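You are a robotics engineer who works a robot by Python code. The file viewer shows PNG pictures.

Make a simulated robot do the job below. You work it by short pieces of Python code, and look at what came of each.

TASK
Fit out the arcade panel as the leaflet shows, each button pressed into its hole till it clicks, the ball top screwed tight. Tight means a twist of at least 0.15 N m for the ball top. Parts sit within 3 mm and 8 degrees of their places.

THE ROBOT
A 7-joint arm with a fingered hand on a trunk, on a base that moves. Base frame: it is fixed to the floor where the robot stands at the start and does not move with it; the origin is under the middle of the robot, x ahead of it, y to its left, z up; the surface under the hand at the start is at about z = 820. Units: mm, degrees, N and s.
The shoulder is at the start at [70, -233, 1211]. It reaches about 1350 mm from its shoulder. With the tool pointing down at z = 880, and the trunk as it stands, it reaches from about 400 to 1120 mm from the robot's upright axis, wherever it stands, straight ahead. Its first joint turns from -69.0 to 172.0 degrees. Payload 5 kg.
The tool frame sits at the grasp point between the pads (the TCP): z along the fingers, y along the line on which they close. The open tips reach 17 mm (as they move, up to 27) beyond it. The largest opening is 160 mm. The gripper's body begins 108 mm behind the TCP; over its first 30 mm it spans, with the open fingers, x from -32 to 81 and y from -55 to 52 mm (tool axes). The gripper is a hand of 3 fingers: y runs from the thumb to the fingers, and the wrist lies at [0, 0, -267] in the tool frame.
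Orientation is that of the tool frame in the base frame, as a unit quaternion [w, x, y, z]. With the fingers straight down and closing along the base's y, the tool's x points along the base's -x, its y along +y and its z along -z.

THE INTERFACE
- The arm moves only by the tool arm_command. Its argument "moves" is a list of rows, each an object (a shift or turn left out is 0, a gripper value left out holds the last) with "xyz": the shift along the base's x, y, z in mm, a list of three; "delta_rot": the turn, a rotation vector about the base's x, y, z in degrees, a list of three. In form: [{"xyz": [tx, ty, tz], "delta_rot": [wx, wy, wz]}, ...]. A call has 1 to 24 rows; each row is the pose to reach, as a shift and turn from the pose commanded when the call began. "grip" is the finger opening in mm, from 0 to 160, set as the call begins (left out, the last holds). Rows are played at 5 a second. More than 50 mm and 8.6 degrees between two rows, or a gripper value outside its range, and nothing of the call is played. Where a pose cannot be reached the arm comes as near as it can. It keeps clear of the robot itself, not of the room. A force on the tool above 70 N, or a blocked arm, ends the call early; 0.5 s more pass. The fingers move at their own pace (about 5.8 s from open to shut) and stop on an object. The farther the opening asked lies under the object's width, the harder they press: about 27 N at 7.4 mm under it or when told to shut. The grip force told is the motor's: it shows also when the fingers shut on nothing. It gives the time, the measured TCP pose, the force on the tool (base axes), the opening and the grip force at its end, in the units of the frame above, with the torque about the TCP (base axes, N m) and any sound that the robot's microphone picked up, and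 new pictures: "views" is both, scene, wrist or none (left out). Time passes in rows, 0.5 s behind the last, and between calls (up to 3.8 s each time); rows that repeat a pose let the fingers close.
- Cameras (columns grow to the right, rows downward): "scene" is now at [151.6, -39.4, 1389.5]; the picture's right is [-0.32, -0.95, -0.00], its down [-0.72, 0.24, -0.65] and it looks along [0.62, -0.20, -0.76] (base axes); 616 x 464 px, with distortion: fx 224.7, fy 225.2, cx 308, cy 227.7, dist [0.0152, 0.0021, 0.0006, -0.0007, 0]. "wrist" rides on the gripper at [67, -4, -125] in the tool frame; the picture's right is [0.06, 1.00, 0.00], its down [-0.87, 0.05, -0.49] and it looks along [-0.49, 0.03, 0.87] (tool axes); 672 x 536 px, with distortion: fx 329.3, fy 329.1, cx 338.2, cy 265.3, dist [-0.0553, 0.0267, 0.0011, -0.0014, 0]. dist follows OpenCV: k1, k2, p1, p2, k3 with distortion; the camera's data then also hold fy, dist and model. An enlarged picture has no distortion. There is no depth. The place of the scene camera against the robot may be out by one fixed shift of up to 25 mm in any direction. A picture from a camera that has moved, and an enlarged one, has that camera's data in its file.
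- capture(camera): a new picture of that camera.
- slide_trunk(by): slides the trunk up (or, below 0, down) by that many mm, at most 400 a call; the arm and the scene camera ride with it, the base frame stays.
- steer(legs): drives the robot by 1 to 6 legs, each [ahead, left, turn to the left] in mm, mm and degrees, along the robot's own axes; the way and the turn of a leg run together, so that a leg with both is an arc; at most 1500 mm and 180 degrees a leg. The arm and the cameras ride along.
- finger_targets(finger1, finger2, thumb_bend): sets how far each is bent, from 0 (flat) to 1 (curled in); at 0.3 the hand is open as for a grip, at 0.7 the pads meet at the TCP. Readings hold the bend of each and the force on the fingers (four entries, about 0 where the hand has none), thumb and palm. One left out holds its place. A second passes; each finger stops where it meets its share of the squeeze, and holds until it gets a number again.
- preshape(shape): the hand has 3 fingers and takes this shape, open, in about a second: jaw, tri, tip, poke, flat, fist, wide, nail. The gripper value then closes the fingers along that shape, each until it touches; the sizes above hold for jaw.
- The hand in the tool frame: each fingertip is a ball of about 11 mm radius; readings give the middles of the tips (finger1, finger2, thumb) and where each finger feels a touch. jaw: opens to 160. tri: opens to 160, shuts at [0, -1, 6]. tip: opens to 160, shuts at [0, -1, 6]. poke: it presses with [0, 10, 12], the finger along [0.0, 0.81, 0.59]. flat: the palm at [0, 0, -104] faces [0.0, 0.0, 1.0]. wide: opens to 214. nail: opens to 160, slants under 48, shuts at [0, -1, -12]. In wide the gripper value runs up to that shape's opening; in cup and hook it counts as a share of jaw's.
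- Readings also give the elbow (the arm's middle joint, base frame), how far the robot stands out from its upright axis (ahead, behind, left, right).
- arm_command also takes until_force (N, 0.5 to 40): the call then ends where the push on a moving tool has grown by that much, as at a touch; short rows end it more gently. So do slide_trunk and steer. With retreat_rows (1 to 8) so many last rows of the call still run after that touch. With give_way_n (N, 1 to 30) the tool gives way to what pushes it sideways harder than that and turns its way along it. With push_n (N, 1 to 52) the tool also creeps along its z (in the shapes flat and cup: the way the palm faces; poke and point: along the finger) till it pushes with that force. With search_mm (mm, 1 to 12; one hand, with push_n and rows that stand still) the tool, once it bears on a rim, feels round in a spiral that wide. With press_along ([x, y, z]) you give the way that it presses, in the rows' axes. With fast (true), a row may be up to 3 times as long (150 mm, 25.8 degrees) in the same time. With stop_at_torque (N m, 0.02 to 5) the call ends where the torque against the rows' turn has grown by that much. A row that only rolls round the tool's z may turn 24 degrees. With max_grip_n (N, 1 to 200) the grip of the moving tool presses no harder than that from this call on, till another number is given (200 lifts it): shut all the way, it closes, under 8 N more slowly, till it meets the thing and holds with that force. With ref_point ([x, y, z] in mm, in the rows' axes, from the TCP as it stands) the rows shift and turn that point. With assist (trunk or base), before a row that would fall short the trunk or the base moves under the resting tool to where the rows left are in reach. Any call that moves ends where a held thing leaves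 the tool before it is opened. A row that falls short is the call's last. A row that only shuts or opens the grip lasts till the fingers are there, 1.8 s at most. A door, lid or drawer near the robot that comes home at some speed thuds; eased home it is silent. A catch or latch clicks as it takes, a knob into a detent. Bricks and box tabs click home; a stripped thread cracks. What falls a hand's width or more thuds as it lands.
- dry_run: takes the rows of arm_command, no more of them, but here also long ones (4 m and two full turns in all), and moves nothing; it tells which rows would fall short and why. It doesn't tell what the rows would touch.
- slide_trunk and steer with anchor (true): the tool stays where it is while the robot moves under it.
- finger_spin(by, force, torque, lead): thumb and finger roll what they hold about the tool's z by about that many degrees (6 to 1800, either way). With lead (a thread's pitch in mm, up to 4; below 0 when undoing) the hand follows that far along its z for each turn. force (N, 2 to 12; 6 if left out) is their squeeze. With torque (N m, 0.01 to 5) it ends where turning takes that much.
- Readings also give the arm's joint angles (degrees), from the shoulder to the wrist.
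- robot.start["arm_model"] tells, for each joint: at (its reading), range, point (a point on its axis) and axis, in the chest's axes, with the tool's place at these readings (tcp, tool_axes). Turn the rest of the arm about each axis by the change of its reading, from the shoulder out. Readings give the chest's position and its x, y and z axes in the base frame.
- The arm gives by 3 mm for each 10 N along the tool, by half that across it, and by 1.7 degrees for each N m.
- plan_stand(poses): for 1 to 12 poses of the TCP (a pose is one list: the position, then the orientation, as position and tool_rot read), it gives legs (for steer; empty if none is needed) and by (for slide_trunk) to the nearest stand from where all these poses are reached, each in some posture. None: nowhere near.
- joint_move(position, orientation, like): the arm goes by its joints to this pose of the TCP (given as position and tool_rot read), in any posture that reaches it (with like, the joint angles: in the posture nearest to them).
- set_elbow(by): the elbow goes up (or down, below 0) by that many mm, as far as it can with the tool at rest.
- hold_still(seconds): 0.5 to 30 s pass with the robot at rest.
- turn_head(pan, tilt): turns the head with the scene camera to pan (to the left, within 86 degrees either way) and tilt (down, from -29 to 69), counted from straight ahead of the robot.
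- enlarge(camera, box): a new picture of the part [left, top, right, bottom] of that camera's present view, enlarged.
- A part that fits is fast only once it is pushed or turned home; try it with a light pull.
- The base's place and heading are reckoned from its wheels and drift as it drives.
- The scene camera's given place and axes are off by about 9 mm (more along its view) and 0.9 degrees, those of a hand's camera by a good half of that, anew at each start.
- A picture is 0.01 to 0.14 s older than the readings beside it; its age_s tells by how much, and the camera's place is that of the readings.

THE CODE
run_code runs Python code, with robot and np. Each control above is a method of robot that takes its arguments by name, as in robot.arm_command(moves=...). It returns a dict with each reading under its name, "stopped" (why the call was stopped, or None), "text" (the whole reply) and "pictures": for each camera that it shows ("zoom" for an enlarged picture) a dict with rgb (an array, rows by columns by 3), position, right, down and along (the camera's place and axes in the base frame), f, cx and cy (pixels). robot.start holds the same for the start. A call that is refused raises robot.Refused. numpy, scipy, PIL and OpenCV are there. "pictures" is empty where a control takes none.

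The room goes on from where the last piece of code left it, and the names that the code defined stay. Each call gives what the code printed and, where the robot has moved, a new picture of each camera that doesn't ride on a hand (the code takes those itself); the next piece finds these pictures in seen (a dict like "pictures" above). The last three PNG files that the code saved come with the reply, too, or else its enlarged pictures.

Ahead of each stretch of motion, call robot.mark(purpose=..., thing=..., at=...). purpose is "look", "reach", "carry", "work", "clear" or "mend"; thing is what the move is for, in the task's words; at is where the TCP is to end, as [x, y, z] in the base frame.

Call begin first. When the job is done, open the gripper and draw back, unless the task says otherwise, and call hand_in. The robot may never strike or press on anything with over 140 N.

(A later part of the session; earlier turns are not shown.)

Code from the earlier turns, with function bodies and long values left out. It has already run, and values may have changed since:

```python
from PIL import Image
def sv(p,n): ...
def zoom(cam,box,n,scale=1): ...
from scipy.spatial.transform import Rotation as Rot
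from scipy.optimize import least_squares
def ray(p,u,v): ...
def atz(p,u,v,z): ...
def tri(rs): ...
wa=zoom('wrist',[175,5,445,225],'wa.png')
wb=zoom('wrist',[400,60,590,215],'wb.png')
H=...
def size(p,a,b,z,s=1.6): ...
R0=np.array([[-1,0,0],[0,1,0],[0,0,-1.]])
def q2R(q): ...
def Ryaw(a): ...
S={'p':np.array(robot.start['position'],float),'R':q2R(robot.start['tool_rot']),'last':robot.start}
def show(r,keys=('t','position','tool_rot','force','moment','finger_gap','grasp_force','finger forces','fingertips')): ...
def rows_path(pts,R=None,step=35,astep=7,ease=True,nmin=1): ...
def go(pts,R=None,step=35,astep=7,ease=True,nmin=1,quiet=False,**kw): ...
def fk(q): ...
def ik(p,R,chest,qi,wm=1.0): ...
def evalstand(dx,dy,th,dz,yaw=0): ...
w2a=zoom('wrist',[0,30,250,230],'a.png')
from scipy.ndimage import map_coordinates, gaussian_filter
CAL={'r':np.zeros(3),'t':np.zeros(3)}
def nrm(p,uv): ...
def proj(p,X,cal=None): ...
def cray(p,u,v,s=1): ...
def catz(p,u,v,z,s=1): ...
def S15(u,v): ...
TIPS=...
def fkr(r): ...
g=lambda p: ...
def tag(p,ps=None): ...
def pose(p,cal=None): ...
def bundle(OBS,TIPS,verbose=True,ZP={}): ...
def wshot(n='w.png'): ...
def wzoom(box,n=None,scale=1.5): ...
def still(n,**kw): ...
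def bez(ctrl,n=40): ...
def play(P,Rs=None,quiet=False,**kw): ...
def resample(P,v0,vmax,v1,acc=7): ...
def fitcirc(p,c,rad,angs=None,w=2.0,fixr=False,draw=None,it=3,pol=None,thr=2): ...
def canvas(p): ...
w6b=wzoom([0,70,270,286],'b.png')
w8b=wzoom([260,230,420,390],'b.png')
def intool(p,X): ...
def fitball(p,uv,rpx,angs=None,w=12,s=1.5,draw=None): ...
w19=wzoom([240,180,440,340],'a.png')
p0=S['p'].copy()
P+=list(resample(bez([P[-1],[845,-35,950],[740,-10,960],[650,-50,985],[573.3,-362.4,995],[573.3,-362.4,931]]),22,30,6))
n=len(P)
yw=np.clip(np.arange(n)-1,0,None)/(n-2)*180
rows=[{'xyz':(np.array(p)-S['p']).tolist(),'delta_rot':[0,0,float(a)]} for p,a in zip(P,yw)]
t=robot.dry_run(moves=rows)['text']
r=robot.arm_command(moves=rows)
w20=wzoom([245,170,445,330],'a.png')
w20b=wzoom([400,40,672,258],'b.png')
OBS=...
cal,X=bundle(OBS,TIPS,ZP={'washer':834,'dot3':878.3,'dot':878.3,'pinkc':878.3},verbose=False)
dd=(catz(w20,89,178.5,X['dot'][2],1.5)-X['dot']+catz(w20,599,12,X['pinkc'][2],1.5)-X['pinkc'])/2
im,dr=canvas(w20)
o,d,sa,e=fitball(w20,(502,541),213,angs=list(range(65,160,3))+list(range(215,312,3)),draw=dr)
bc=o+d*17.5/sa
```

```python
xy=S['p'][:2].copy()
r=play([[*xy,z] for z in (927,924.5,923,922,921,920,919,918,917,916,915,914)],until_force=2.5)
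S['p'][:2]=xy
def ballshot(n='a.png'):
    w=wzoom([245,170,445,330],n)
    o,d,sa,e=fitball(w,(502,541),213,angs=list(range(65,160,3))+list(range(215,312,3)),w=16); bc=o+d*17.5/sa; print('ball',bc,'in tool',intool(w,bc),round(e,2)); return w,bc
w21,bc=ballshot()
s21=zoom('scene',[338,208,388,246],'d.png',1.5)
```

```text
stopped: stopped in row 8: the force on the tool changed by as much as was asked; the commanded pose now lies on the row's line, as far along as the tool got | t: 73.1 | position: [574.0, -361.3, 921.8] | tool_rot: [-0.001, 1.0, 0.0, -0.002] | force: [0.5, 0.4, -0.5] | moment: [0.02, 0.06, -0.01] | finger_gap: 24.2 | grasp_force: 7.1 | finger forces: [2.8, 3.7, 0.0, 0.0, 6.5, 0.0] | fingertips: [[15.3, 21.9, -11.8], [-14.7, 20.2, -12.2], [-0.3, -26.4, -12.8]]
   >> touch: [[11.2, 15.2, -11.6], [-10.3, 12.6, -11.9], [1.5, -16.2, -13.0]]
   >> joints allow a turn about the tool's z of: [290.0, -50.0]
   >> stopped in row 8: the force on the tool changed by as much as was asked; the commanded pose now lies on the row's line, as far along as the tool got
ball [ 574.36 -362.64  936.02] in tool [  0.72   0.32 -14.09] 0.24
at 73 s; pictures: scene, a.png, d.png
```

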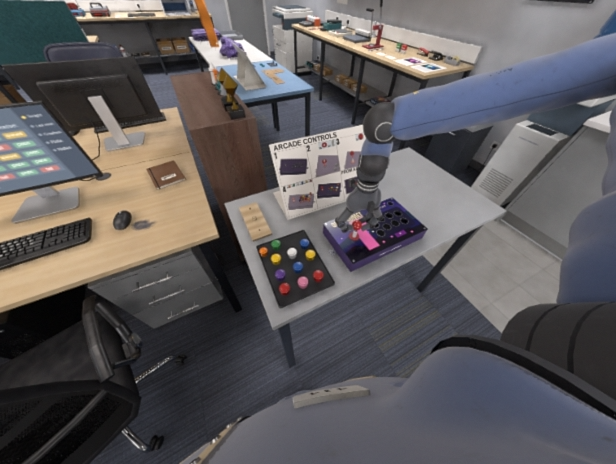

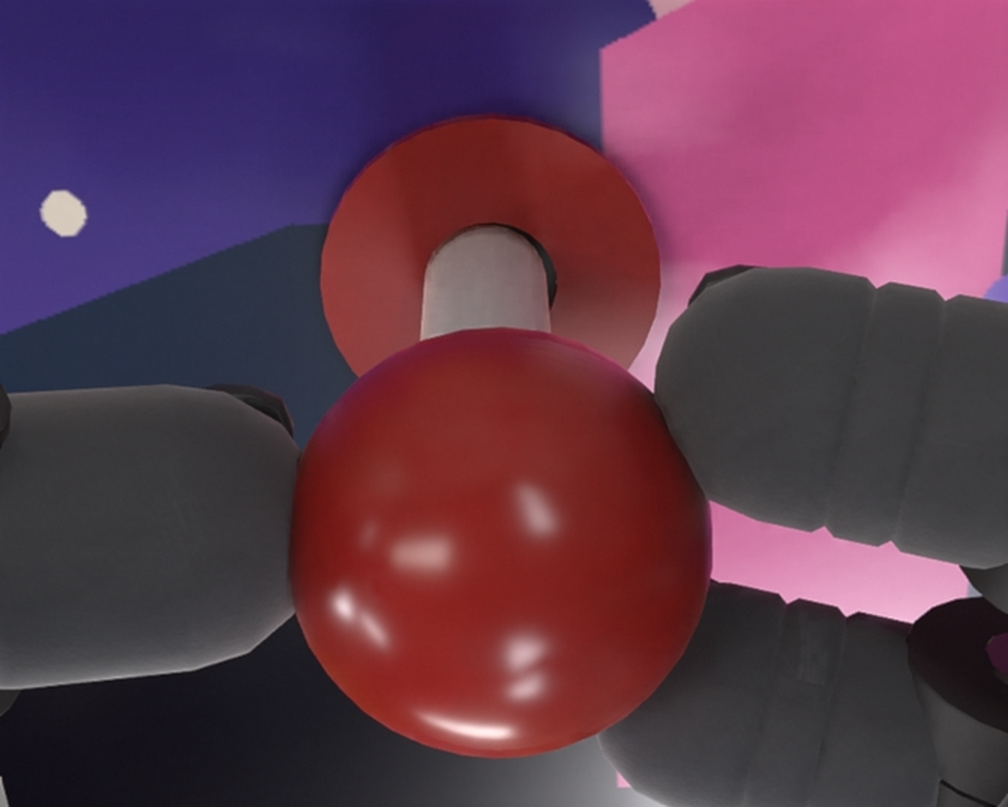

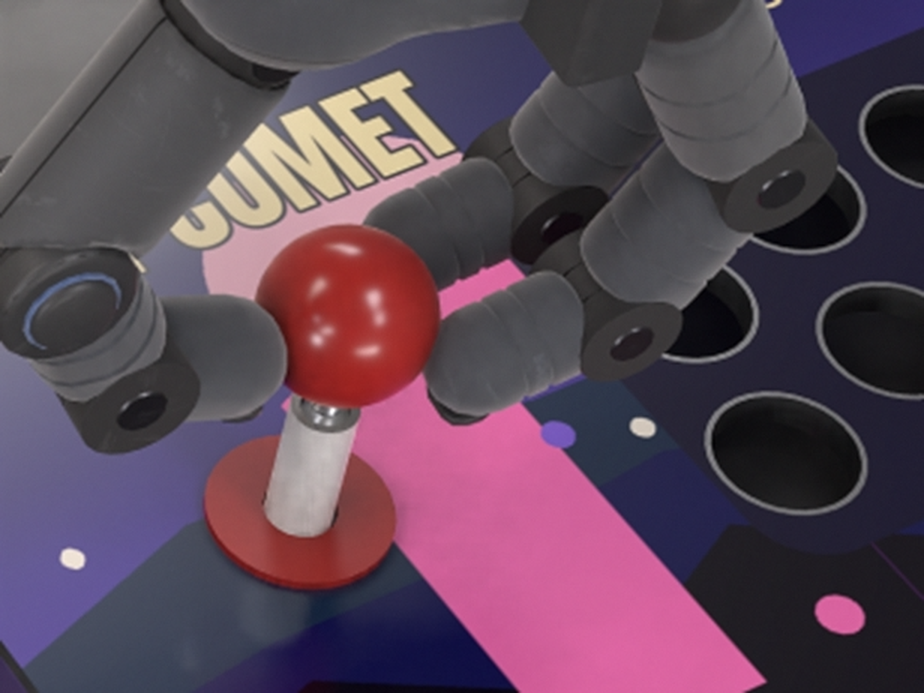

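```python
ZP_=878.3
def ringfit(p,c,rad,w=2.5,draw=None):
    # centre line of the bright ring round a hole
    im=p.get('_g')
    if im is None: im=p['_g']=gaussian_filter(p['rgb'].astype(float).mean(2),0.6)
    c=np.array(c,float)
    for k in range(2):
        E=[]
        A=np.radians(np.arange(0,360,5)); t=np.linspace(-w-1.5,w+1.5,int((2*w+3)*20)+1)
        Xs=c+(rad+t)[None,:,None]*np.stack([np.cos(A),np.sin(A),0*A],1)[:,None,:]; UV=proj(p,Xs.reshape(-1,3)).reshape(len(A),-1,2)
        for X_,uv in zip(Xs,UV):
            if uv.min()<1 or uv[:,0].max()>im.shape[1]-2 or uv[:,1].max()>im.shape[0]-2: continue
            v=gaussian_filter(map_coordinates(im,[uv[:,1],uv[:,0]],order=1),7); s=v[30:-30]-0.5*(v[:-60]+v[60:]); i=s.argmax()
            if v[i+30]-max(v[i],v[i+60])>10 and v[i]<50 and 0<i<len(s)-1: E.append(X_[i+30,:2])
        if len(E)<14: return None
        E=np.array(E); s=least_squares(lambda x: np.r_[np.linalg.norm(E-x[:2],axis=1)-x[2]],[c[0],c[1],rad],loss='cauchy',f_scale=0.2 if k else 1.0)
        c[:2]=s.x[:2]; w=0.8
    return c,s.x[2],int((np.abs(s.fun)<0.3).sum())
HO={k:catz(wa,*H[k][1],ZP_) for k in H}
DOT={k:np.r_[X[k][:2],ZP_] for k in ('dot','dot2','dot3','dot4','dot5','dot6','dot7')}
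for nm,p in (('wa',wa),('w2a',w2a),('w6b',w6b),('w20b',w20b)):
    print(nm)
    for k in HO:
        f_=ringfit(p,HO[k],13 if k=='st' else 16)
        if f_: print('  ',k,f_[0],round(f_[1],2),f_[2])
for k,p,rr in (('dot',w20,2.6),('dot2',w6b,2.6),('dot3',w6b,3.5),('dot4',wa,3.8),('dot5',w6b,4.8),('dot6',w6b,4),('dot7',w6b,3.2)):
    print(k,DOT[k],fitcirc(p,DOT[k],rr,w=1.5))
```

```text
wa
   f1 [ 598.81 -463.44  878.3 ] 15.57 72
   f2 [ 618.16 -501.11  878.3 ] 15.57 72
   f3 [ 623.64 -540.7   878.3 ] 15.57 72
   f4 [ 623.15 -581.08  878.3 ] 15.57 72
   n1 [ 556.41 -463.25  878.3 ] 15.58 72
   n2 [ 575.75 -500.92  878.3 ] 15.56 72
   n3 [ 581.22 -540.51  878.3 ] 15.57 72
   n4 [ 580.75 -580.89  878.3 ] 15.57 72
   st [ 682.07 -584.05  878.3 ] 12.58 65
w2a
   f1 [ 598.19 -464.08  878.3 ] 15.6 72
   f2 [ 617.47 -501.83  878.3 ] 15.6 72
   f3 [ 622.88 -541.45  878.3 ] 15.58 36
   n1 [ 555.77 -463.83  878.3 ] 15.6 72
   n2 [ 575.04 -501.58  878.3 ] 15.6 68
w6b
   f1 [ 598.45 -463.47  878.3 ] 15.55 47
   f2 [ 617.67 -501.07  878.3 ] 15.52 50
   f3 [ 623.1  -540.56  878.3 ] 15.54 54
   f4 [ 622.62 -580.89  878.3 ] 15.56 32
   n1 [ 556.13 -463.23  878.3 ] 15.55 72
   n2 [ 575.38 -500.83  878.3 ] 15.55 72
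   n3 [ 580.81 -540.33  878.3 ] 15.55 72
w20b
   f1 [ 601.21 -462.45  878.3 ] 15.47 72
   f2 [ 621.08 -499.48  878.3 ] 15.46 72
   f3 [ 627.19 -538.64  878.3 ] 15.46 31
   n1 [ 559.03 -462.9   878.3 ] 15.51 25
   n2 [ 578.97 -499.97  878.3 ] 15.45 72
   n3 [ 585.12 -539.08  878.3 ] 15.44 72
dot [ 577.59 -314.86  878.3 ] (array([ 577.64, -314.75,  878.3 ]), 2.5, 0.062, 72)
dot2 [ 571.52 -439.32  878.3 ] (array([ 571.31, -439.1 ,  878.3 ]), 2.62, 0.046, 72)
dot3 [ 575.3  -421.91  878.3 ] (array([ 575.17, -421.79,  878.3 ]), 3.51, 0.044, 72)
dot4 [ 689.43 -559.25  878.3 ] (array([ 689.34, -558.82,  878.3 ]), 3.74, 0.016, 72)
dot5 [ 516.69 -451.8   878.3 ] (array([ 516.71, -451.5 ,  878.3 ]), 4.78, 0.031, 72)
dot6 [ 528.72 -492.39  878.3 ] (array([ 528.66, -492.03,  878.3 ]), 4.0, 0.042, 72)
dot7 [ 532.14 -531.05  878.3 ] (array([ 532.07, -530.43,  878.3 ]), 3.08, 0.043, 72)
at 73 s; pictures: none, as the robot has not moved
```

```python
for k in HO:
    HO[k]=ringfit(wa,HO[k],12.6 if k=='st' else 15.6)[0]+[-0.35,-0.1,0]
DR={'dot':2.5,'dot2':2.62,'dot3':3.5,'dot4':3.75,'dot5':4.8,'dot6':4.0,'dot7':3.1}
for k in DOT:
    DOT[k]=fitcirc(wb if k=='dot' else wa,DOT[k],DR[k],w=1.5)[0]+[-0.35,-0.1,0]
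SH=fitcirc(wb,catz(wb,265,168.5,ZP_),11,w=1.5,angs=np.arange(130,410,5))[0]+[-0.35,-0.1,0]; print(SH, catz(wb,324,180,920.5)+[-0.35,-0.1,0])
FILLED=set()
def locate(p,verbose=True,skip=(),apply=()):
    # refine the tool pose of picture p from the panel's marks
    TP0,TR0=p['TP'].copy(),p['TR'].copy()
    for it in range(2):
        F=[]
        for k,c in HO.items():
            if k in FILLED or k in skip: continue
            rr=12.57 if k=='st' else 15.57; f_=ringfit(p,c,rr,w=3.5 if it==0 else 1.2)
            if f_ and f_[2]>=36 and abs(f_[1]-rr)<0.35: F.append((k,c,proj(p,f_[0])[0]))
        for k,c in DOT.items():
            try: f_=fitcirc(p,c,DR[k],w=2.2 if it==0 else 1.2,angs=np.arange(0,360,10),thr=8)
            except Exception: continue
            if f_[3]>=33 and abs(f_[1]-DR[k])<0.35 and f_[2]<0.13: F.append((k,c,proj(p,f_[0])[0]))
        C=np.array([f[1] for f in F]); U=np.array([f[2] for f in F])
        def setp(x): p['TP']=TP0+x[:3]; p['TR']=Rot.from_rotvec(x[3:],degrees=True).as_matrix()@TR0
        def f(x):
            setp(x); return np.r_[((proj(p,C)-U)/(p['f']*0.0005)).ravel(),x[:3]/1.0,x[3:]/[0.25,0.25,0.6]]
        s=least_squares(f,np.zeros(6),loss='soft_l1',f_scale=2); setp(s.x)
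    for q in apply: q['TP']=p['TP'].copy(); q['TR']=p['TR'].copy()
    if verbose: print('locate',[f[0] for f in F],'rms',round(float(np.sqrt(np.mean(s.fun[:-6]**2))),2),'TP',p['TP'],'d',s.x,'sd',np.sqrt(np.diag(np.linalg.inv(s.jac.T@s.jac))))
    return p
for p in (wa,w2a,w6b,w20b): locate(dict(p))
w22=wshot(); locate(w22,apply=[w21])
o,d,sa,e=fitball(w21,(502,541),213,angs=list(range(65,160,3))+list(range(215,312,3)),w=16); print(o+d*17.5/sa)
print('washer',fitcirc(w21,catz(w21,491,282,880.3,1.5),7.4,np.arange(-100,80,5),w=0.6,pol=1))
```

```text
[ 573.31 -361.96  878.3 ] [ 573.22 -362.    920.5 ]
locate ['f1', 'f2', 'f3', 'f4', 'n1', 'n2', 'n3', 'n4', 'st', 'dot2', 'dot3', 'dot4', 'dot5', 'dot6', 'dot7'] rms 0.03 TP [ 632.89 -491.46 1104.93] d [-0.22 -0.04 -0.03 -0.01  0.03  0.  ] sd [0.57 0.6  0.23 0.15 0.14 0.03]
locate ['f1', 'f2', 'f3', 'n1', 'n2', 'dot', 'dot2', 'dot3', 'dot4'] rms 0.25 TP [ 619.74 -219.42 1069.61] d [-0.2   0.54  0.17  0.03  0.    0.11] sd [0.41 0.29 0.69 0.1  0.11 0.03]
locate ['f1', 'f2', 'f3', 'f4', 'n1', 'n2', 'n3', 'dot2', 'dot3', 'dot5', 'dot6', 'dot7'] rms 0.08 TP [ 572.39 -361.19  936.93] d [-0.31  0.12  0.48  0.01  0.01  0.06] sd [0.14 0.08 0.26 0.07 0.08 0.03]
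locate ['f1', 'f2', 'n2', 'n3', 'dot3'] rms 0.1 TP [ 572.47 -361.35  931.8 ] d [-0.73  0.12  0.75 -0.17  0.05 -0.97] sd [0.29 0.14 0.48 0.12 0.17 0.07]
locate ['f1', 'f2', 'n2', 'n3', 'dot'] rms 0.07 TP [ 573.57 -362.18  922.17] d [-0.01  0.1   0.24 -0.01  0.04  0.03] sd [0.18 0.13 0.21 0.09 0.17 0.04]
[ 574.36 -362.54  936.26]
washer (array([ 573.  , -362.18,  880.3 ]), 7.58, 0.016, 31)
at 73 s; pictures: w.png
```

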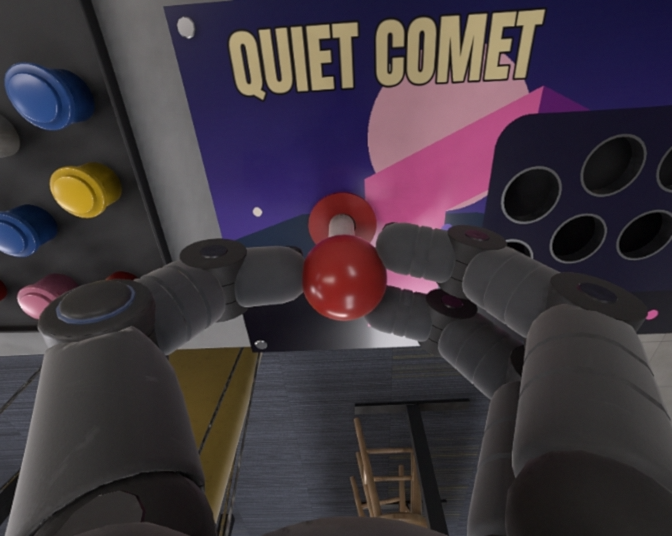

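```python
robot.mark(purpose='work',thing='ball top',at=[572.4,-362,914])
r=play([S['p']+[-1.15,0.55,0]],quiet=True,max_grip_n=12)
r=still(7,push_n=3)
w22=wshot(None); w21,bc=ballshot(); locate(w22,apply=[w21])
def ballc(w):
    o,d,sa,e=fitball(w,(502,541),213,angs=list(range(65,160,3))+list(range(215,312,3)),w=16); return o+d*17.5/sa
print(ballc(w21))
s21=zoom('scene',[338,208,388,246],'d.png',1.5)
```

```text
stopped: None | t: 75.2 | position: [572.8, -360.6, 916.4] | tool_rot: [-0.001, 1.0, 0.0, -0.001] | force: [-0.6, 0.5, 1.7] | moment: [-0.03, 0.0, -0.01] | finger_gap: 23.0 | grasp_force: 11.4 | finger forces: [5.1, 5.5, 0.0, 0.0, 11.5, 0.0] | fingertips: [[15.3, 21.9, -11.8], [-14.7, 20.2, -12.2], [0.5, -25.5, -12.8]]
   >> mean force: [-0.12, 0.0, 0.35]
   >> touch: [[11.9, 14.7, -12.2], [-11.0, 12.9, -11.8], [2.0, -15.9, -13.1]]
   >> joints allow a turn about the tool's z of: [290.0, -50.0]
ball [ 573.14 -361.97  930.72] in tool [  0.73   0.4  -14.29] 0.24
locate ['f1', 'f2', 'n2', 'n3', 'dot'] rms 0.1 TP [ 572.17 -361.73  917.09] d [-0.21 -0.19  0.65  0.01  0.05  0.02] sd [0.17 0.12 0.2  0.08 0.16 0.04]
[ 572.95 -362.16  931.37]
at 75 s; pictures: scene, a.png, d.png
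```

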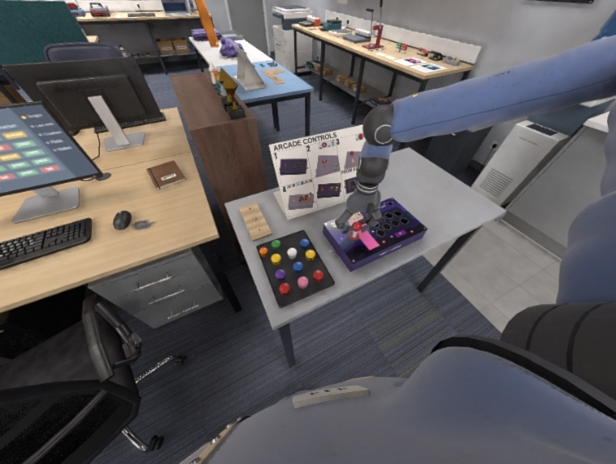

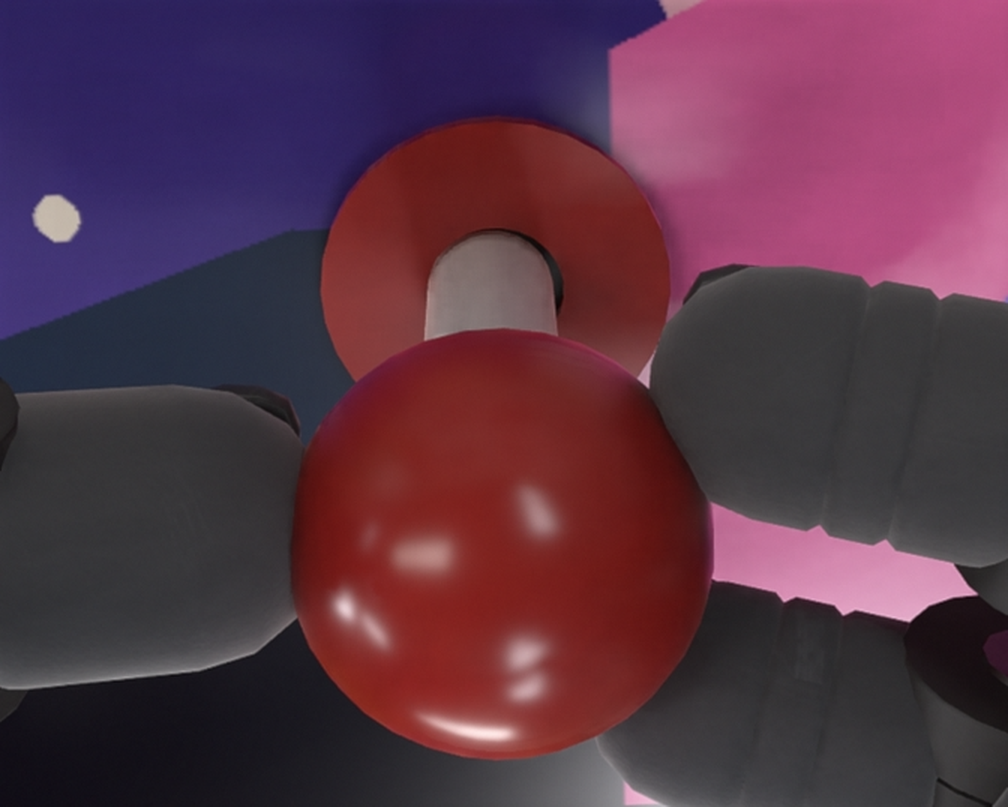

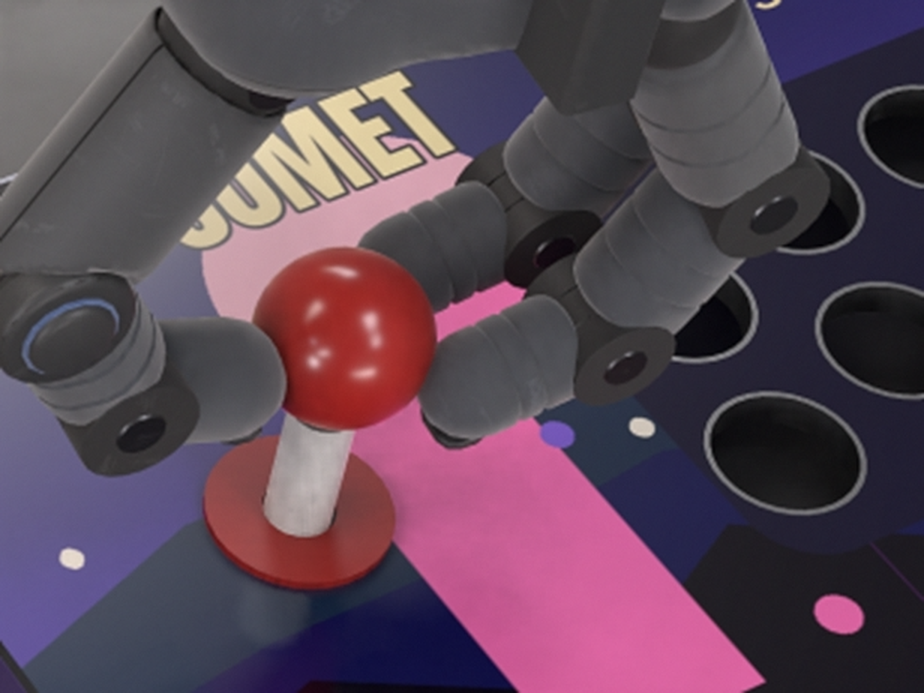

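```python
def yawof(r):
    x=q2R(r['tool_rot'])@R0.T; return np.degrees(np.arctan2(x[1,0],x[0,0]))
def turn(a,stepdeg=22,ref=None,dz=0,**kw):
    n=int(np.ceil(abs(a)/stepdeg))
    rows=[{'delta_rot':[0,0,a*(i+1)/n],'xyz':[0,0,dz*(i+1)/n]} for i in range(n)]
    refb=np.zeros(3)
    if ref is not None: refb=Ryaw(S['yaw'])@np.array(ref,float); kw['ref_point']=refb.tolist()
    r=robot.arm_command(moves=rows,**kw); S['last']=r
    if r['stopped']:
        d=(yawof(r)-S['yaw']-a/2+180)%360-180+a/2; dz*=d/a; a=d
    S['p']=S['p']+refb-Rot.from_euler('z',a,degrees=True).apply(refb)+[0,0,dz]
    if 'push_n' in kw: S['p'][2]=r['position'][2]
    S['yaw']+=a; S['R']=Ryaw(S['yaw']); show(r); print('yaw',S['yaw'],r['joint angles']); return r
try: r=turn(-280,18,ref=[0.9,0.4,0],push_n=3,stop_at_torque=0.15,max_grip_n=9)
except robot.Refused as e: print('refused',e)
w22=wshot(None); w21,bc=ballshot(); locate(w22,apply=[w21]); print(ballc(w21))
s21=zoom('scene',[338,208,388,246],'d.png',1.5)
```

```text
stopped: None | t: 79.7 | position: [573.7, -362.1, 914.8] | tool_rot: [-0.001, 0.768, 0.64, 0.0] | force: [2.2, -1.7, 1.7] | moment: [0.01, -0.01, 0.01] | finger_gap: 23.3 | grasp_force: 9.2 | finger forces: [5.7, 5.9, 0.0, 0.1, 7.9, 0.0] | fingertips: [[15.3, 21.9, -11.8], [-14.7, 20.2, -12.2], [0.5, -25.5, -12.8]]
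   >> touch: [[10.9, 14.5, -11.9], [-11.0, 12.4, -12.3], [2.2, -15.5, -13.0]]
   >> joints allow a turn about the tool's z of: [10.0, -330.0]
yaw -100 [94.1, 63.1, -104.1, 126.5, -80.7, -5.0, 163.3]
ball [ 573.55 -362.03  929.51] in tool [  0.73   0.3  -14.62] 0.26
locate ['f1', 'f2', 'f3', 'n1', 'n2', 'n3', 'dot', 'dot2', 'dot5', 'dot6', 'dot7'] rms 0.29 TP [ 572.98 -363.05  916.36] d [-0.12 -0.37  1.47 -0.14 -0.01  0.37] sd [0.08 0.08 0.26 0.09 0.08 0.03]
[ 573.42 -362.36  930.98]
at 80 s; pictures: scene, a.png, d.png
```

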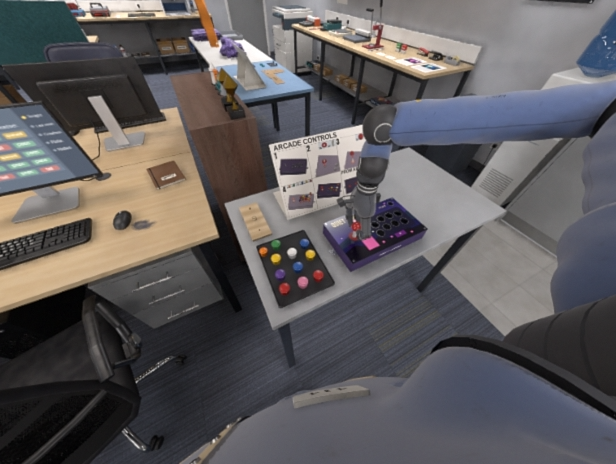

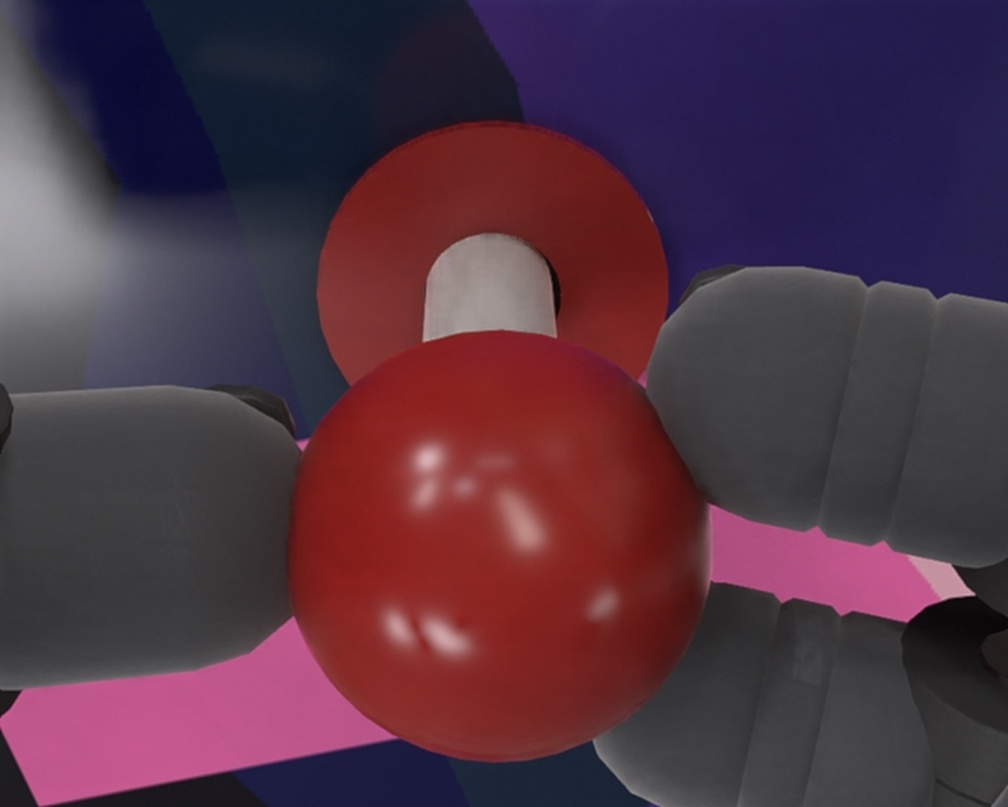

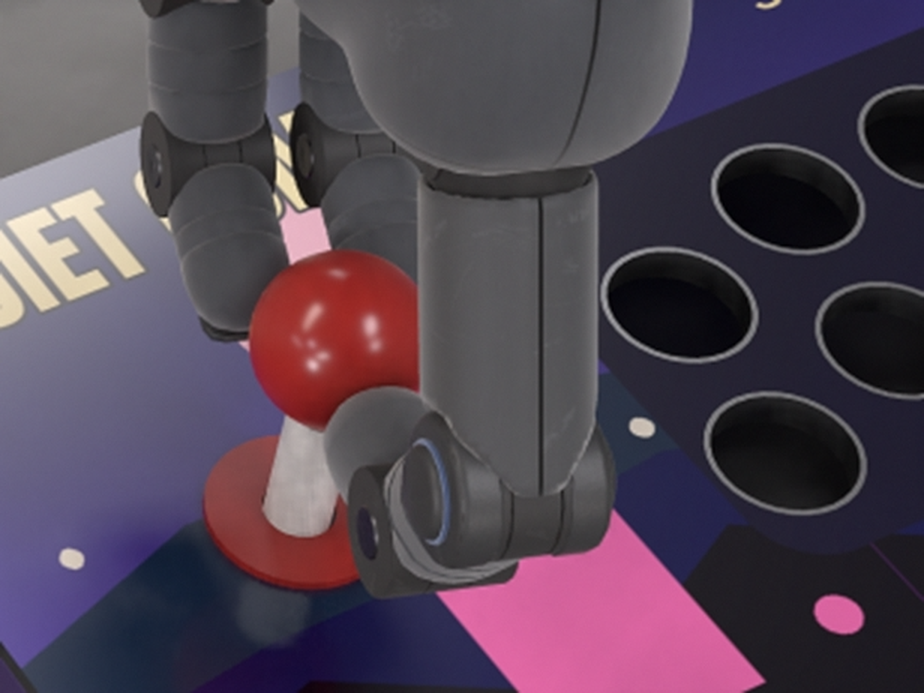

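```python
REF=[0.8,0.35,0]
def scball(n=None):
    z=robot.enlarge(camera='scene',box=[343,218,371,244])['pictures']['zoom']
    if n: Image.fromarray(z['rgb']).resize((924,693),Image.LANCZOS).save(n)
    return z
def stroke(back=320,fw=320,shift=(0,0,0)):
    r=play([S['p']+np.array(shift)],grip=36,quiet=True); print('gap',r['finger_gap'],r['finger forces'])
    r=turn(back,23,ref=REF)
    r=play([S['p']],grip=0,max_grip_n=9,quiet=True); print('gap',r['finger_gap'],r['finger forces'],r['force'])
    if r['finger forces'][4]<3: r=play([S['p']]*2,quiet=True); print('gap',r['finger_gap'],r['finger forces'],r['force'])
    r=turn(-fw,18,ref=REF,push_n=2,stop_at_torque=0.12)
    w22=wshot(None); w21,bc=ballshot(); locate(w22,apply=[w21]); print(ballc(w21))
    return r
r=stroke(shift=(0.2,-0.2,1.5))
s21=zoom('scene',[338,208,388,246],'d.png',1.5)
```

```text
gap 27.1 [0.0, 0.0, 0.0, 0.0, 0.1, 0.0]
stopped: None | t: 84.2 | position: [572.6, -361.6, 916.0] | tool_rot: [-0.002, 0.94, 0.342, -0.002] | force: [0.2, 0.0, -1.2] | moment: [0.02, 0.03, -0.02] | finger_gap: 35.4 | grasp_force: 0.1 | finger forces: [0.0, 0.1, 0.0, 0.0, 0.0, 0.1] | fingertips: [[15.0, 28.0, -11.6], [-14.5, 29.0, -12.3], [0.6, -29.9, -13.3]]
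   >> joints allow a turn about the tool's z of: [330.0, -10.0]
yaw 220 [103.0, 61.6, -115.6, 126.8, -75.1, -3.4, -156.6]
gap 23.9 [3.6, 2.9, 0.0, 0.0, 5.2, 0.0] [1.9, -1.3, -0.2]
stopped: None | t: 90.6 | position: [573.5, -362.1, 913.7] | tool_rot: [0.0, 0.768, 0.641, 0.001] | force: [-1.0, -1.6, 1.7] | moment: [0.03, 0.02, 0.03] | finger_gap: 24.0 | grasp_force: 7.4 | finger forces: [4.4, 3.6, 0.0, 0.0, 8.4, 0.0] | fingertips: [[14.5, 21.6, -11.5], [-14.8, 19.8, -11.9], [0.3, -26.0, -13.9]]
   >> touch: [[9.9, 15.4, -11.3], [-9.9, 13.3, -12.0], [2.1, -17.1, -13.5]]
   >> joints allow a turn about the tool's z of: [10.0, -330.0]
yaw -100 [86.2, 63.6, -94.2, 126.2, -85.0, -6.1, 162.7]
ball [ 573.11 -362.31  928.33] in tool [  0.63   0.2  -14.67] 0.21
locate ['f1', 'f2', 'f3', 'n1', 'n2', 'n3', 'dot', 'dot2', 'dot5', 'dot6', 'dot7'] rms 0.29 TP [ 573.22 -362.91  915.19] d [ 0.42 -0.03  1.53 -0.14 -0.15  0.41] sd [0.08 0.08 0.26 0.09 0.08 0.03]
[ 573.49 -362.3   929.86]
at 91 s; pictures: scene, a.png, d.png
```

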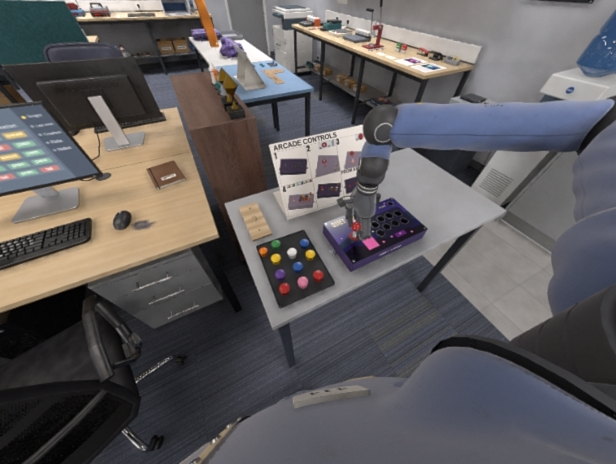

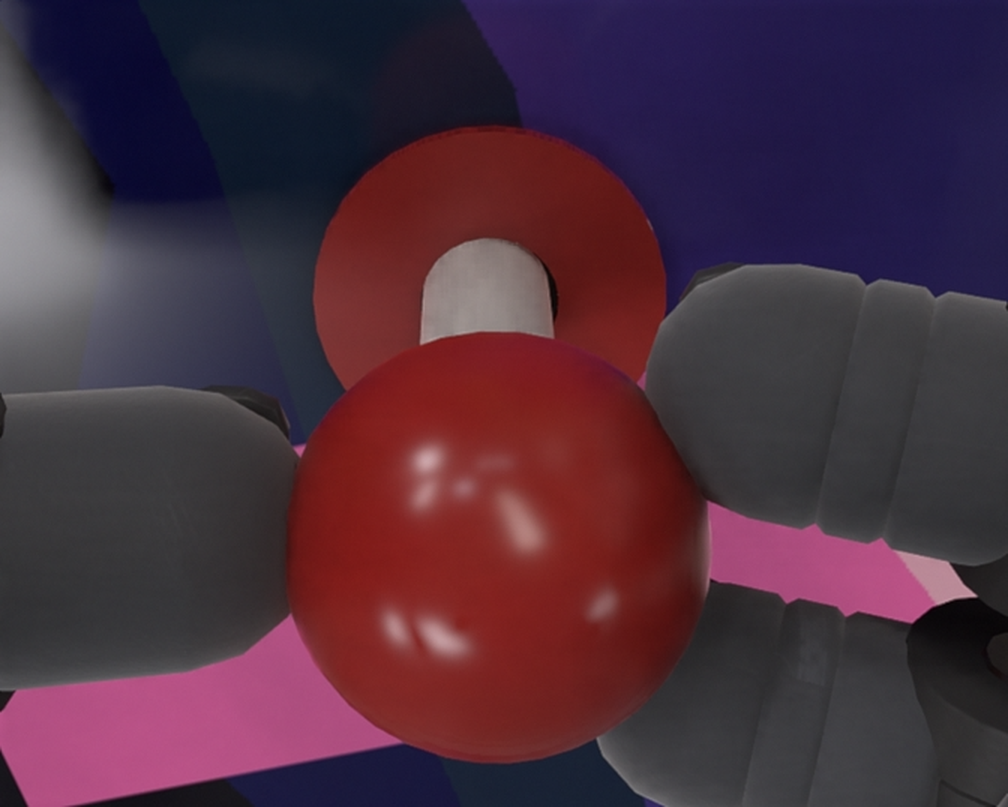

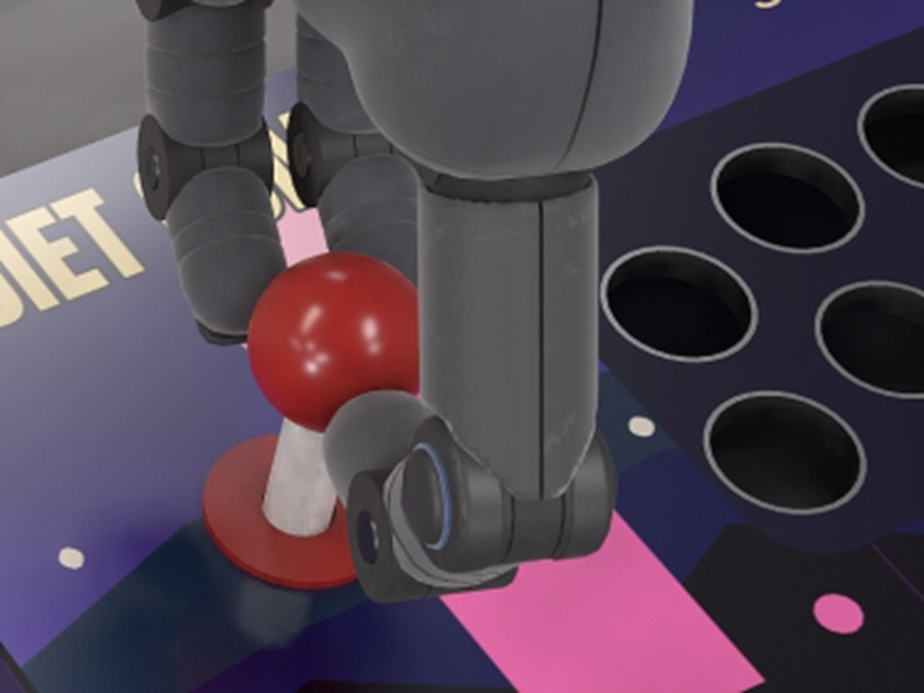

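```python
r=stroke(back=322,fw=305,shift=(0,-0.1,1.2))
s21=zoom('scene',[338,208,388,246],'d.png',1.5)
```

```text
gap 27.5 [0.1, 0.0, 0.1, 0.0, 0.0, 0.0]
stopped: None | t: 95.1 | position: [573.7, -361.5, 914.0] | tool_rot: [0.0, 0.934, 0.358, 0.001] | force: [0.0, 0.4, 0.4] | moment: [0.0, -0.06, 0.0] | finger_gap: 35.5 | grasp_force: 0.0 | finger forces: [0.1, 0.0, 0.0, 0.1, 0.1, 0.0] | fingertips: [[14.9, 28.3, -11.3], [-15.1, 27.4, -10.9], [0.2, -30.2, -13.2]]
   >> joints allow a turn about the tool's z of: [330.0, -10.0]
yaw 222 [94.5, 63.0, -104.8, 126.6, -80.2, -5.2, -159.1]
gap 24.2 [3.5, 2.5, 0.0, 0.0, 6.1, 0.1] [0.8, 0.9, -0.3]
stopped: None | t: 101.2 | position: [574.3, -361.8, 912.3] | tool_rot: [-0.001, 0.663, 0.748, -0.001] | force: [-2.4, 0.5, 1.5] | moment: [-0.02, 0.0, 0.01] | finger_gap: 23.6 | grasp_force: 8.8 | finger forces: [4.4, 3.2, 0.1, 0.0, 9.2, 0.0] | fingertips: [[14.5, 21.2, -11.8], [-14.8, 20.8, -11.3], [0.6, -25.6, -14.4]]
   >> touch: [[10.0, 14.0, -13.4], [-9.8, 13.0, -13.3], [1.6, -16.7, -14.3]]
   >> joints allow a turn about the tool's z of: [20.0, -310.0]
yaw -83 [85.4, 63.6, -93.4, 126.0, -85.2, -6.2, 145.2]
ball [ 573.55 -362.6   927.46] in tool [  0.37  -0.29 -15.02] 0.27
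locate ['f1', 'f2', 'f3', 'n1', 'n2', 'n3', 'dot', 'dot2', 'dot4', 'dot5', 'dot6', 'dot7'] rms 0.35 TP [ 573.89 -362.66  913.75] d [ 0.02  0.26  1.31 -0.01 -0.07  1.26] sd [0.08 0.08 0.23 0.08 0.06 0.02]
[ 573.55 -362.34  928.77]
at 101 s; pictures: scene, a.png, d.png
```

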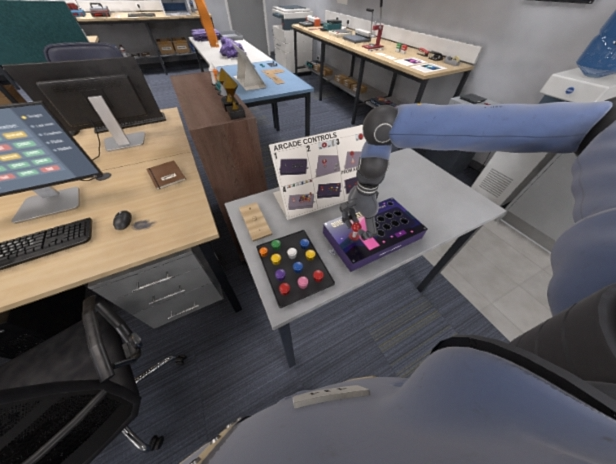

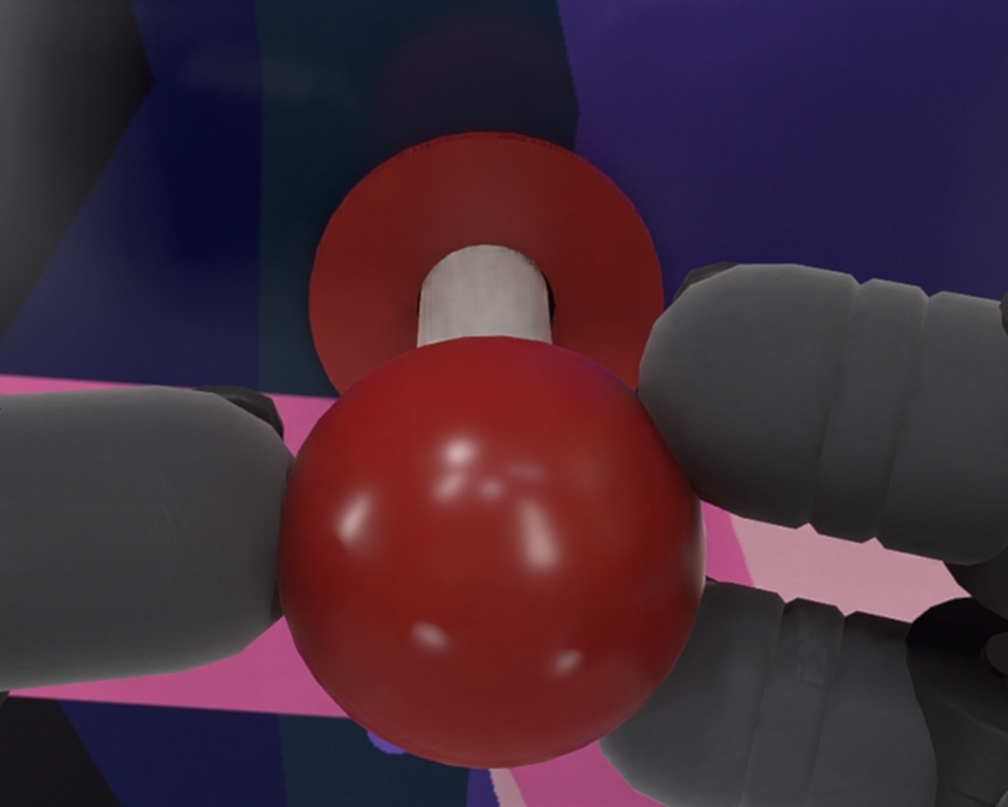

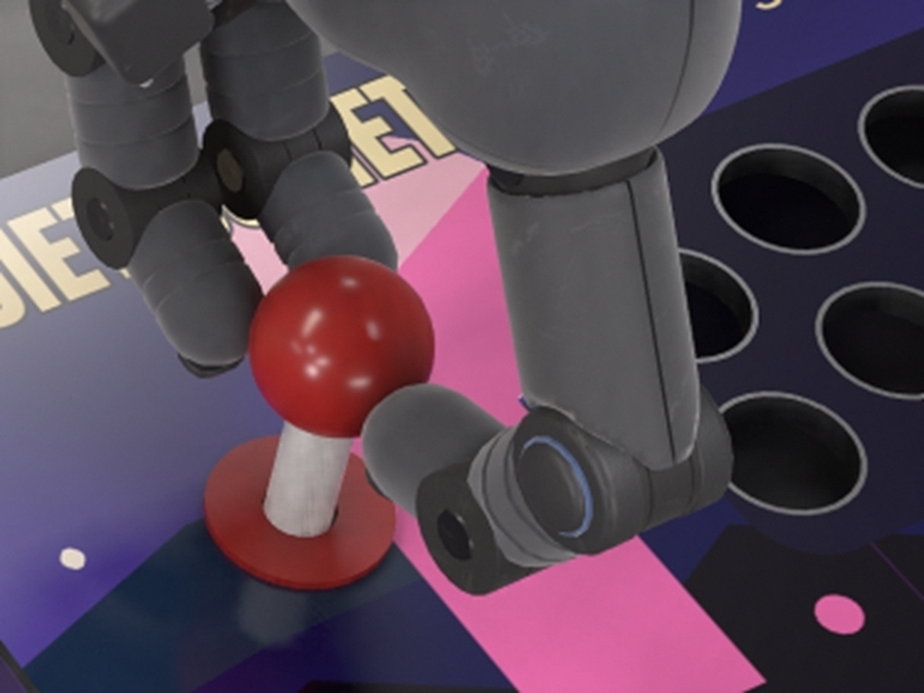

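```python
r=stroke(back=305,fw=300,shift=(-0.3,0,1.6))
s21=zoom('scene',[338,208,388,246],'d.png',1.5)
```

```text
gap 25.8 [0.7, 0.2, 0.1, 0.0, 0.2, 0.1]
stopped: None | t: 105.3 | position: [573.3, -362.2, 913.3] | tool_rot: [0.0, 0.933, 0.359, 0.001] | force: [-0.4, 0.9, -0.9] | moment: [0.02, -0.02, -0.01] | finger_gap: 35.1 | grasp_force: 0.0 | finger forces: [0.0, 0.0, 0.0, 0.0, 0.0, 0.1] | fingertips: [[15.7, 29.0, -12.9], [-15.8, 27.9, -11.3], [-1.0, -29.6, -14.0]]
   >> joints allow a turn about the tool's z of: [330.0, -10.0]
yaw 222 [95.5, 63.1, -105.2, 126.9, -80.4, -4.5, -159.0]
gap 23.0 [2.3, 2.0, 0.0, 0.1, 3.8, 0.0] [0.4, -1.1, -0.3]
stopped: None | t: 111.5 | position: [573.6, -362.3, 912.7] | tool_rot: [0.001, 0.631, 0.776, 0.001] | force: [2.5, -1.6, 2.0] | moment: [0.02, 0.07, 0.0] | finger_gap: 21.5 | grasp_force: 9.1 | finger forces: [6.1, 5.0, 0.1, 0.1, 8.7, 0.0] | fingertips: [[16.3, 21.2, -11.9], [-15.4, 18.8, -11.9], [-0.4, -25.6, -13.8]]
   >> touch: [[11.0, 14.3, -12.7], [-10.1, 13.0, -11.8], [-0.1, -15.8, -12.9]]
   >> joints allow a turn about the tool's z of: [30.0, -310.0]
yaw -78 [86.7, 63.7, -94.2, 126.4, -85.2, -5.8, 140.7]
ball [ 572.62 -362.41  927.65] in tool [  1.    -0.18 -15.05] 0.26
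locate ['f1', 'f2', 'f3', 'n1', 'n2', 'n3', 'dot', 'dot2', 'dot4', 'dot5', 'dot6', 'dot7'] rms 0.29 TP [ 573.95 -363.23  913.09] d [ 0.91  0.11  0.48 -0.03  0.1   0.41] sd [0.08 0.08 0.23 0.08 0.06 0.03]
[ 573.55 -362.3   928.13]
at 112 s; pictures: scene, a.png, d.png
```

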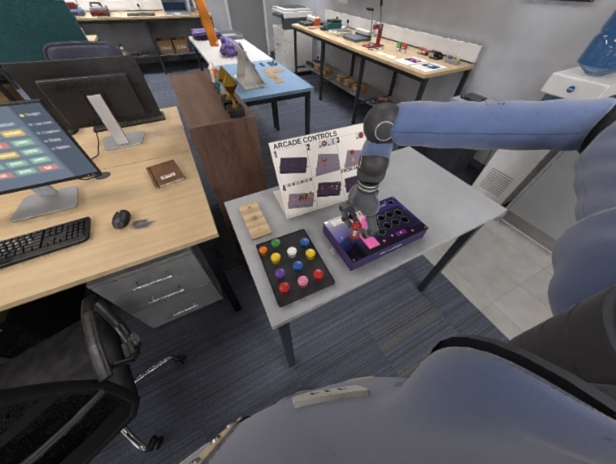

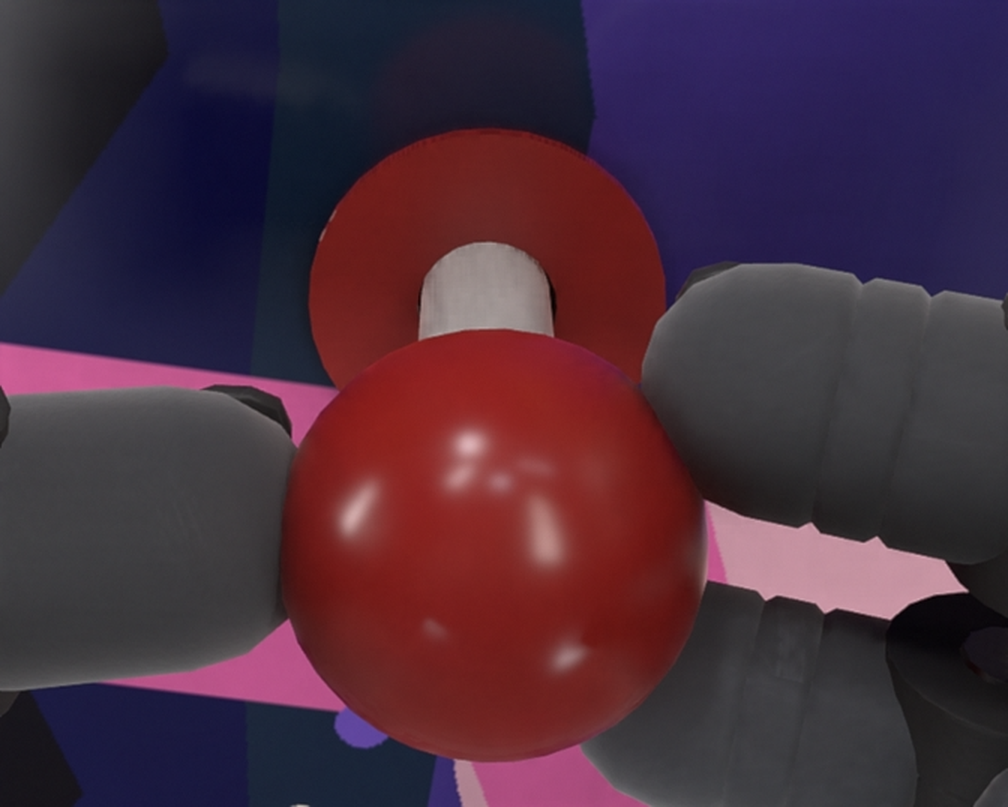

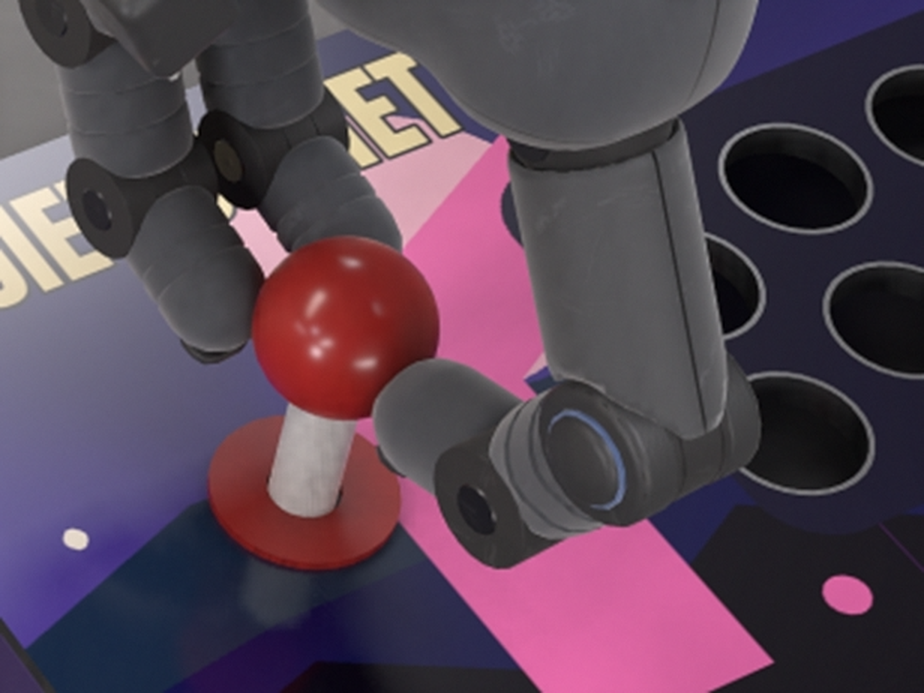

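```python
def stroke(back=320,fw=320,shift=(0,0,0),st=16):
    r=play([S['p']+np.array(shift)]*2,grip=35,quiet=True); print('gap',r['finger_gap'],r['finger forces'])
    r=turn(back,23,ref=REF)
    r=play([S['p']]*2,grip=0,max_grip_n=9,quiet=True); print('gap',r['finger_gap'],r['finger forces'],r['force'])
    r=turn(-fw,st,ref=REF,push_n=2,stop_at_torque=0.12)
    w22=wshot(None); w21,bc=ballshot()
    try: locate(w22,apply=[w21]); print(ballc(w21))
    except Exception as e: print(e)
    return r
r=stroke(back=300,fw=300,shift=(0.1,0,0.8))
s21=zoom('scene',[338,208,388,246],'d.png',1.5)
```

```text
gap 35.1 [0.1, 0.0, 0.1, 0.0, 0.0, 0.1]
stopped: None | t: 116.3 | position: [573.5, -361.9, 914.1] | tool_rot: [-0.002, 0.933, 0.36, 0.0] | force: [-0.8, 1.1, 0.7] | moment: [-0.03, 0.01, -0.01] | finger_gap: 35.1 | grasp_force: 0.0 | finger forces: [0.1, 0.0, 0.0, 0.1, 0.1, 0.1] | fingertips: [[15.6, 28.6, -11.4], [-15.7, 27.7, -11.8], [0.0, -29.8, -12.9]]
   >> joints allow a turn about the tool's z of: [330.0, -10.0]
yaw 222 [96.0, 63.1, -105.5, 126.8, -80.3, -4.1, -159.2]
gap 23.5 [2.9, 2.5, 0.1, 0.0, 6.2, 0.0] [0.5, -1.1, 0.5]
stopped: stopped in row 19: the torque grew by the amount asked; the commanded pose is now the measured one | t: 122.8 | position: [572.8, -363.4, 909.7] | tool_rot: [0.0, 0.628, 0.778, -0.001] | force: [-1.1, 3.2, 0.9] | moment: [-0.06, -0.01, 0.18] | finger_gap: 22.1 | grasp_force: 8.8 | finger forces: [8.0, 3.3, 0.0, 0.1, 7.7, 0.0] | fingertips: [[15.4, 19.8, -11.6], [-14.7, 19.1, -11.8], [0.2, -26.6, -14.0]]
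   >> touch: [[10.7, 12.8, -13.1], [-9.7, 13.1, -12.8], [0.2, -15.6, -13.6]]
   >> joints allow a turn about the tool's z of: [30.0, -310.0]
   >> stopped in row 19: the torque grew by the amount asked; the commanded pose is now the measured one
yaw -77.82073873932347 [87.1, 63.6, -94.5, 126.3, -85.2, -5.5, 140.3]
ball [ 572.83 -363.16  925.69] in tool [  0.37  -0.14 -15.73] 0.23
locate ['f1', 'f2', 'f3', 'n1', 'n2', 'n3', 'dot', 'dot2', 'dot4', 'dot5', 'dot6', 'dot7'] rms 0.34 TP [ 573.86 -362.74  911.32] d [ 0.81  0.76  1.35 -0.04  0.02  0.17] sd [0.08 0.08 0.23 0.08 0.06 0.03]
[ 573.64 -362.38  927.05]
at 123 s; pictures: scene, a.png, d.png
```

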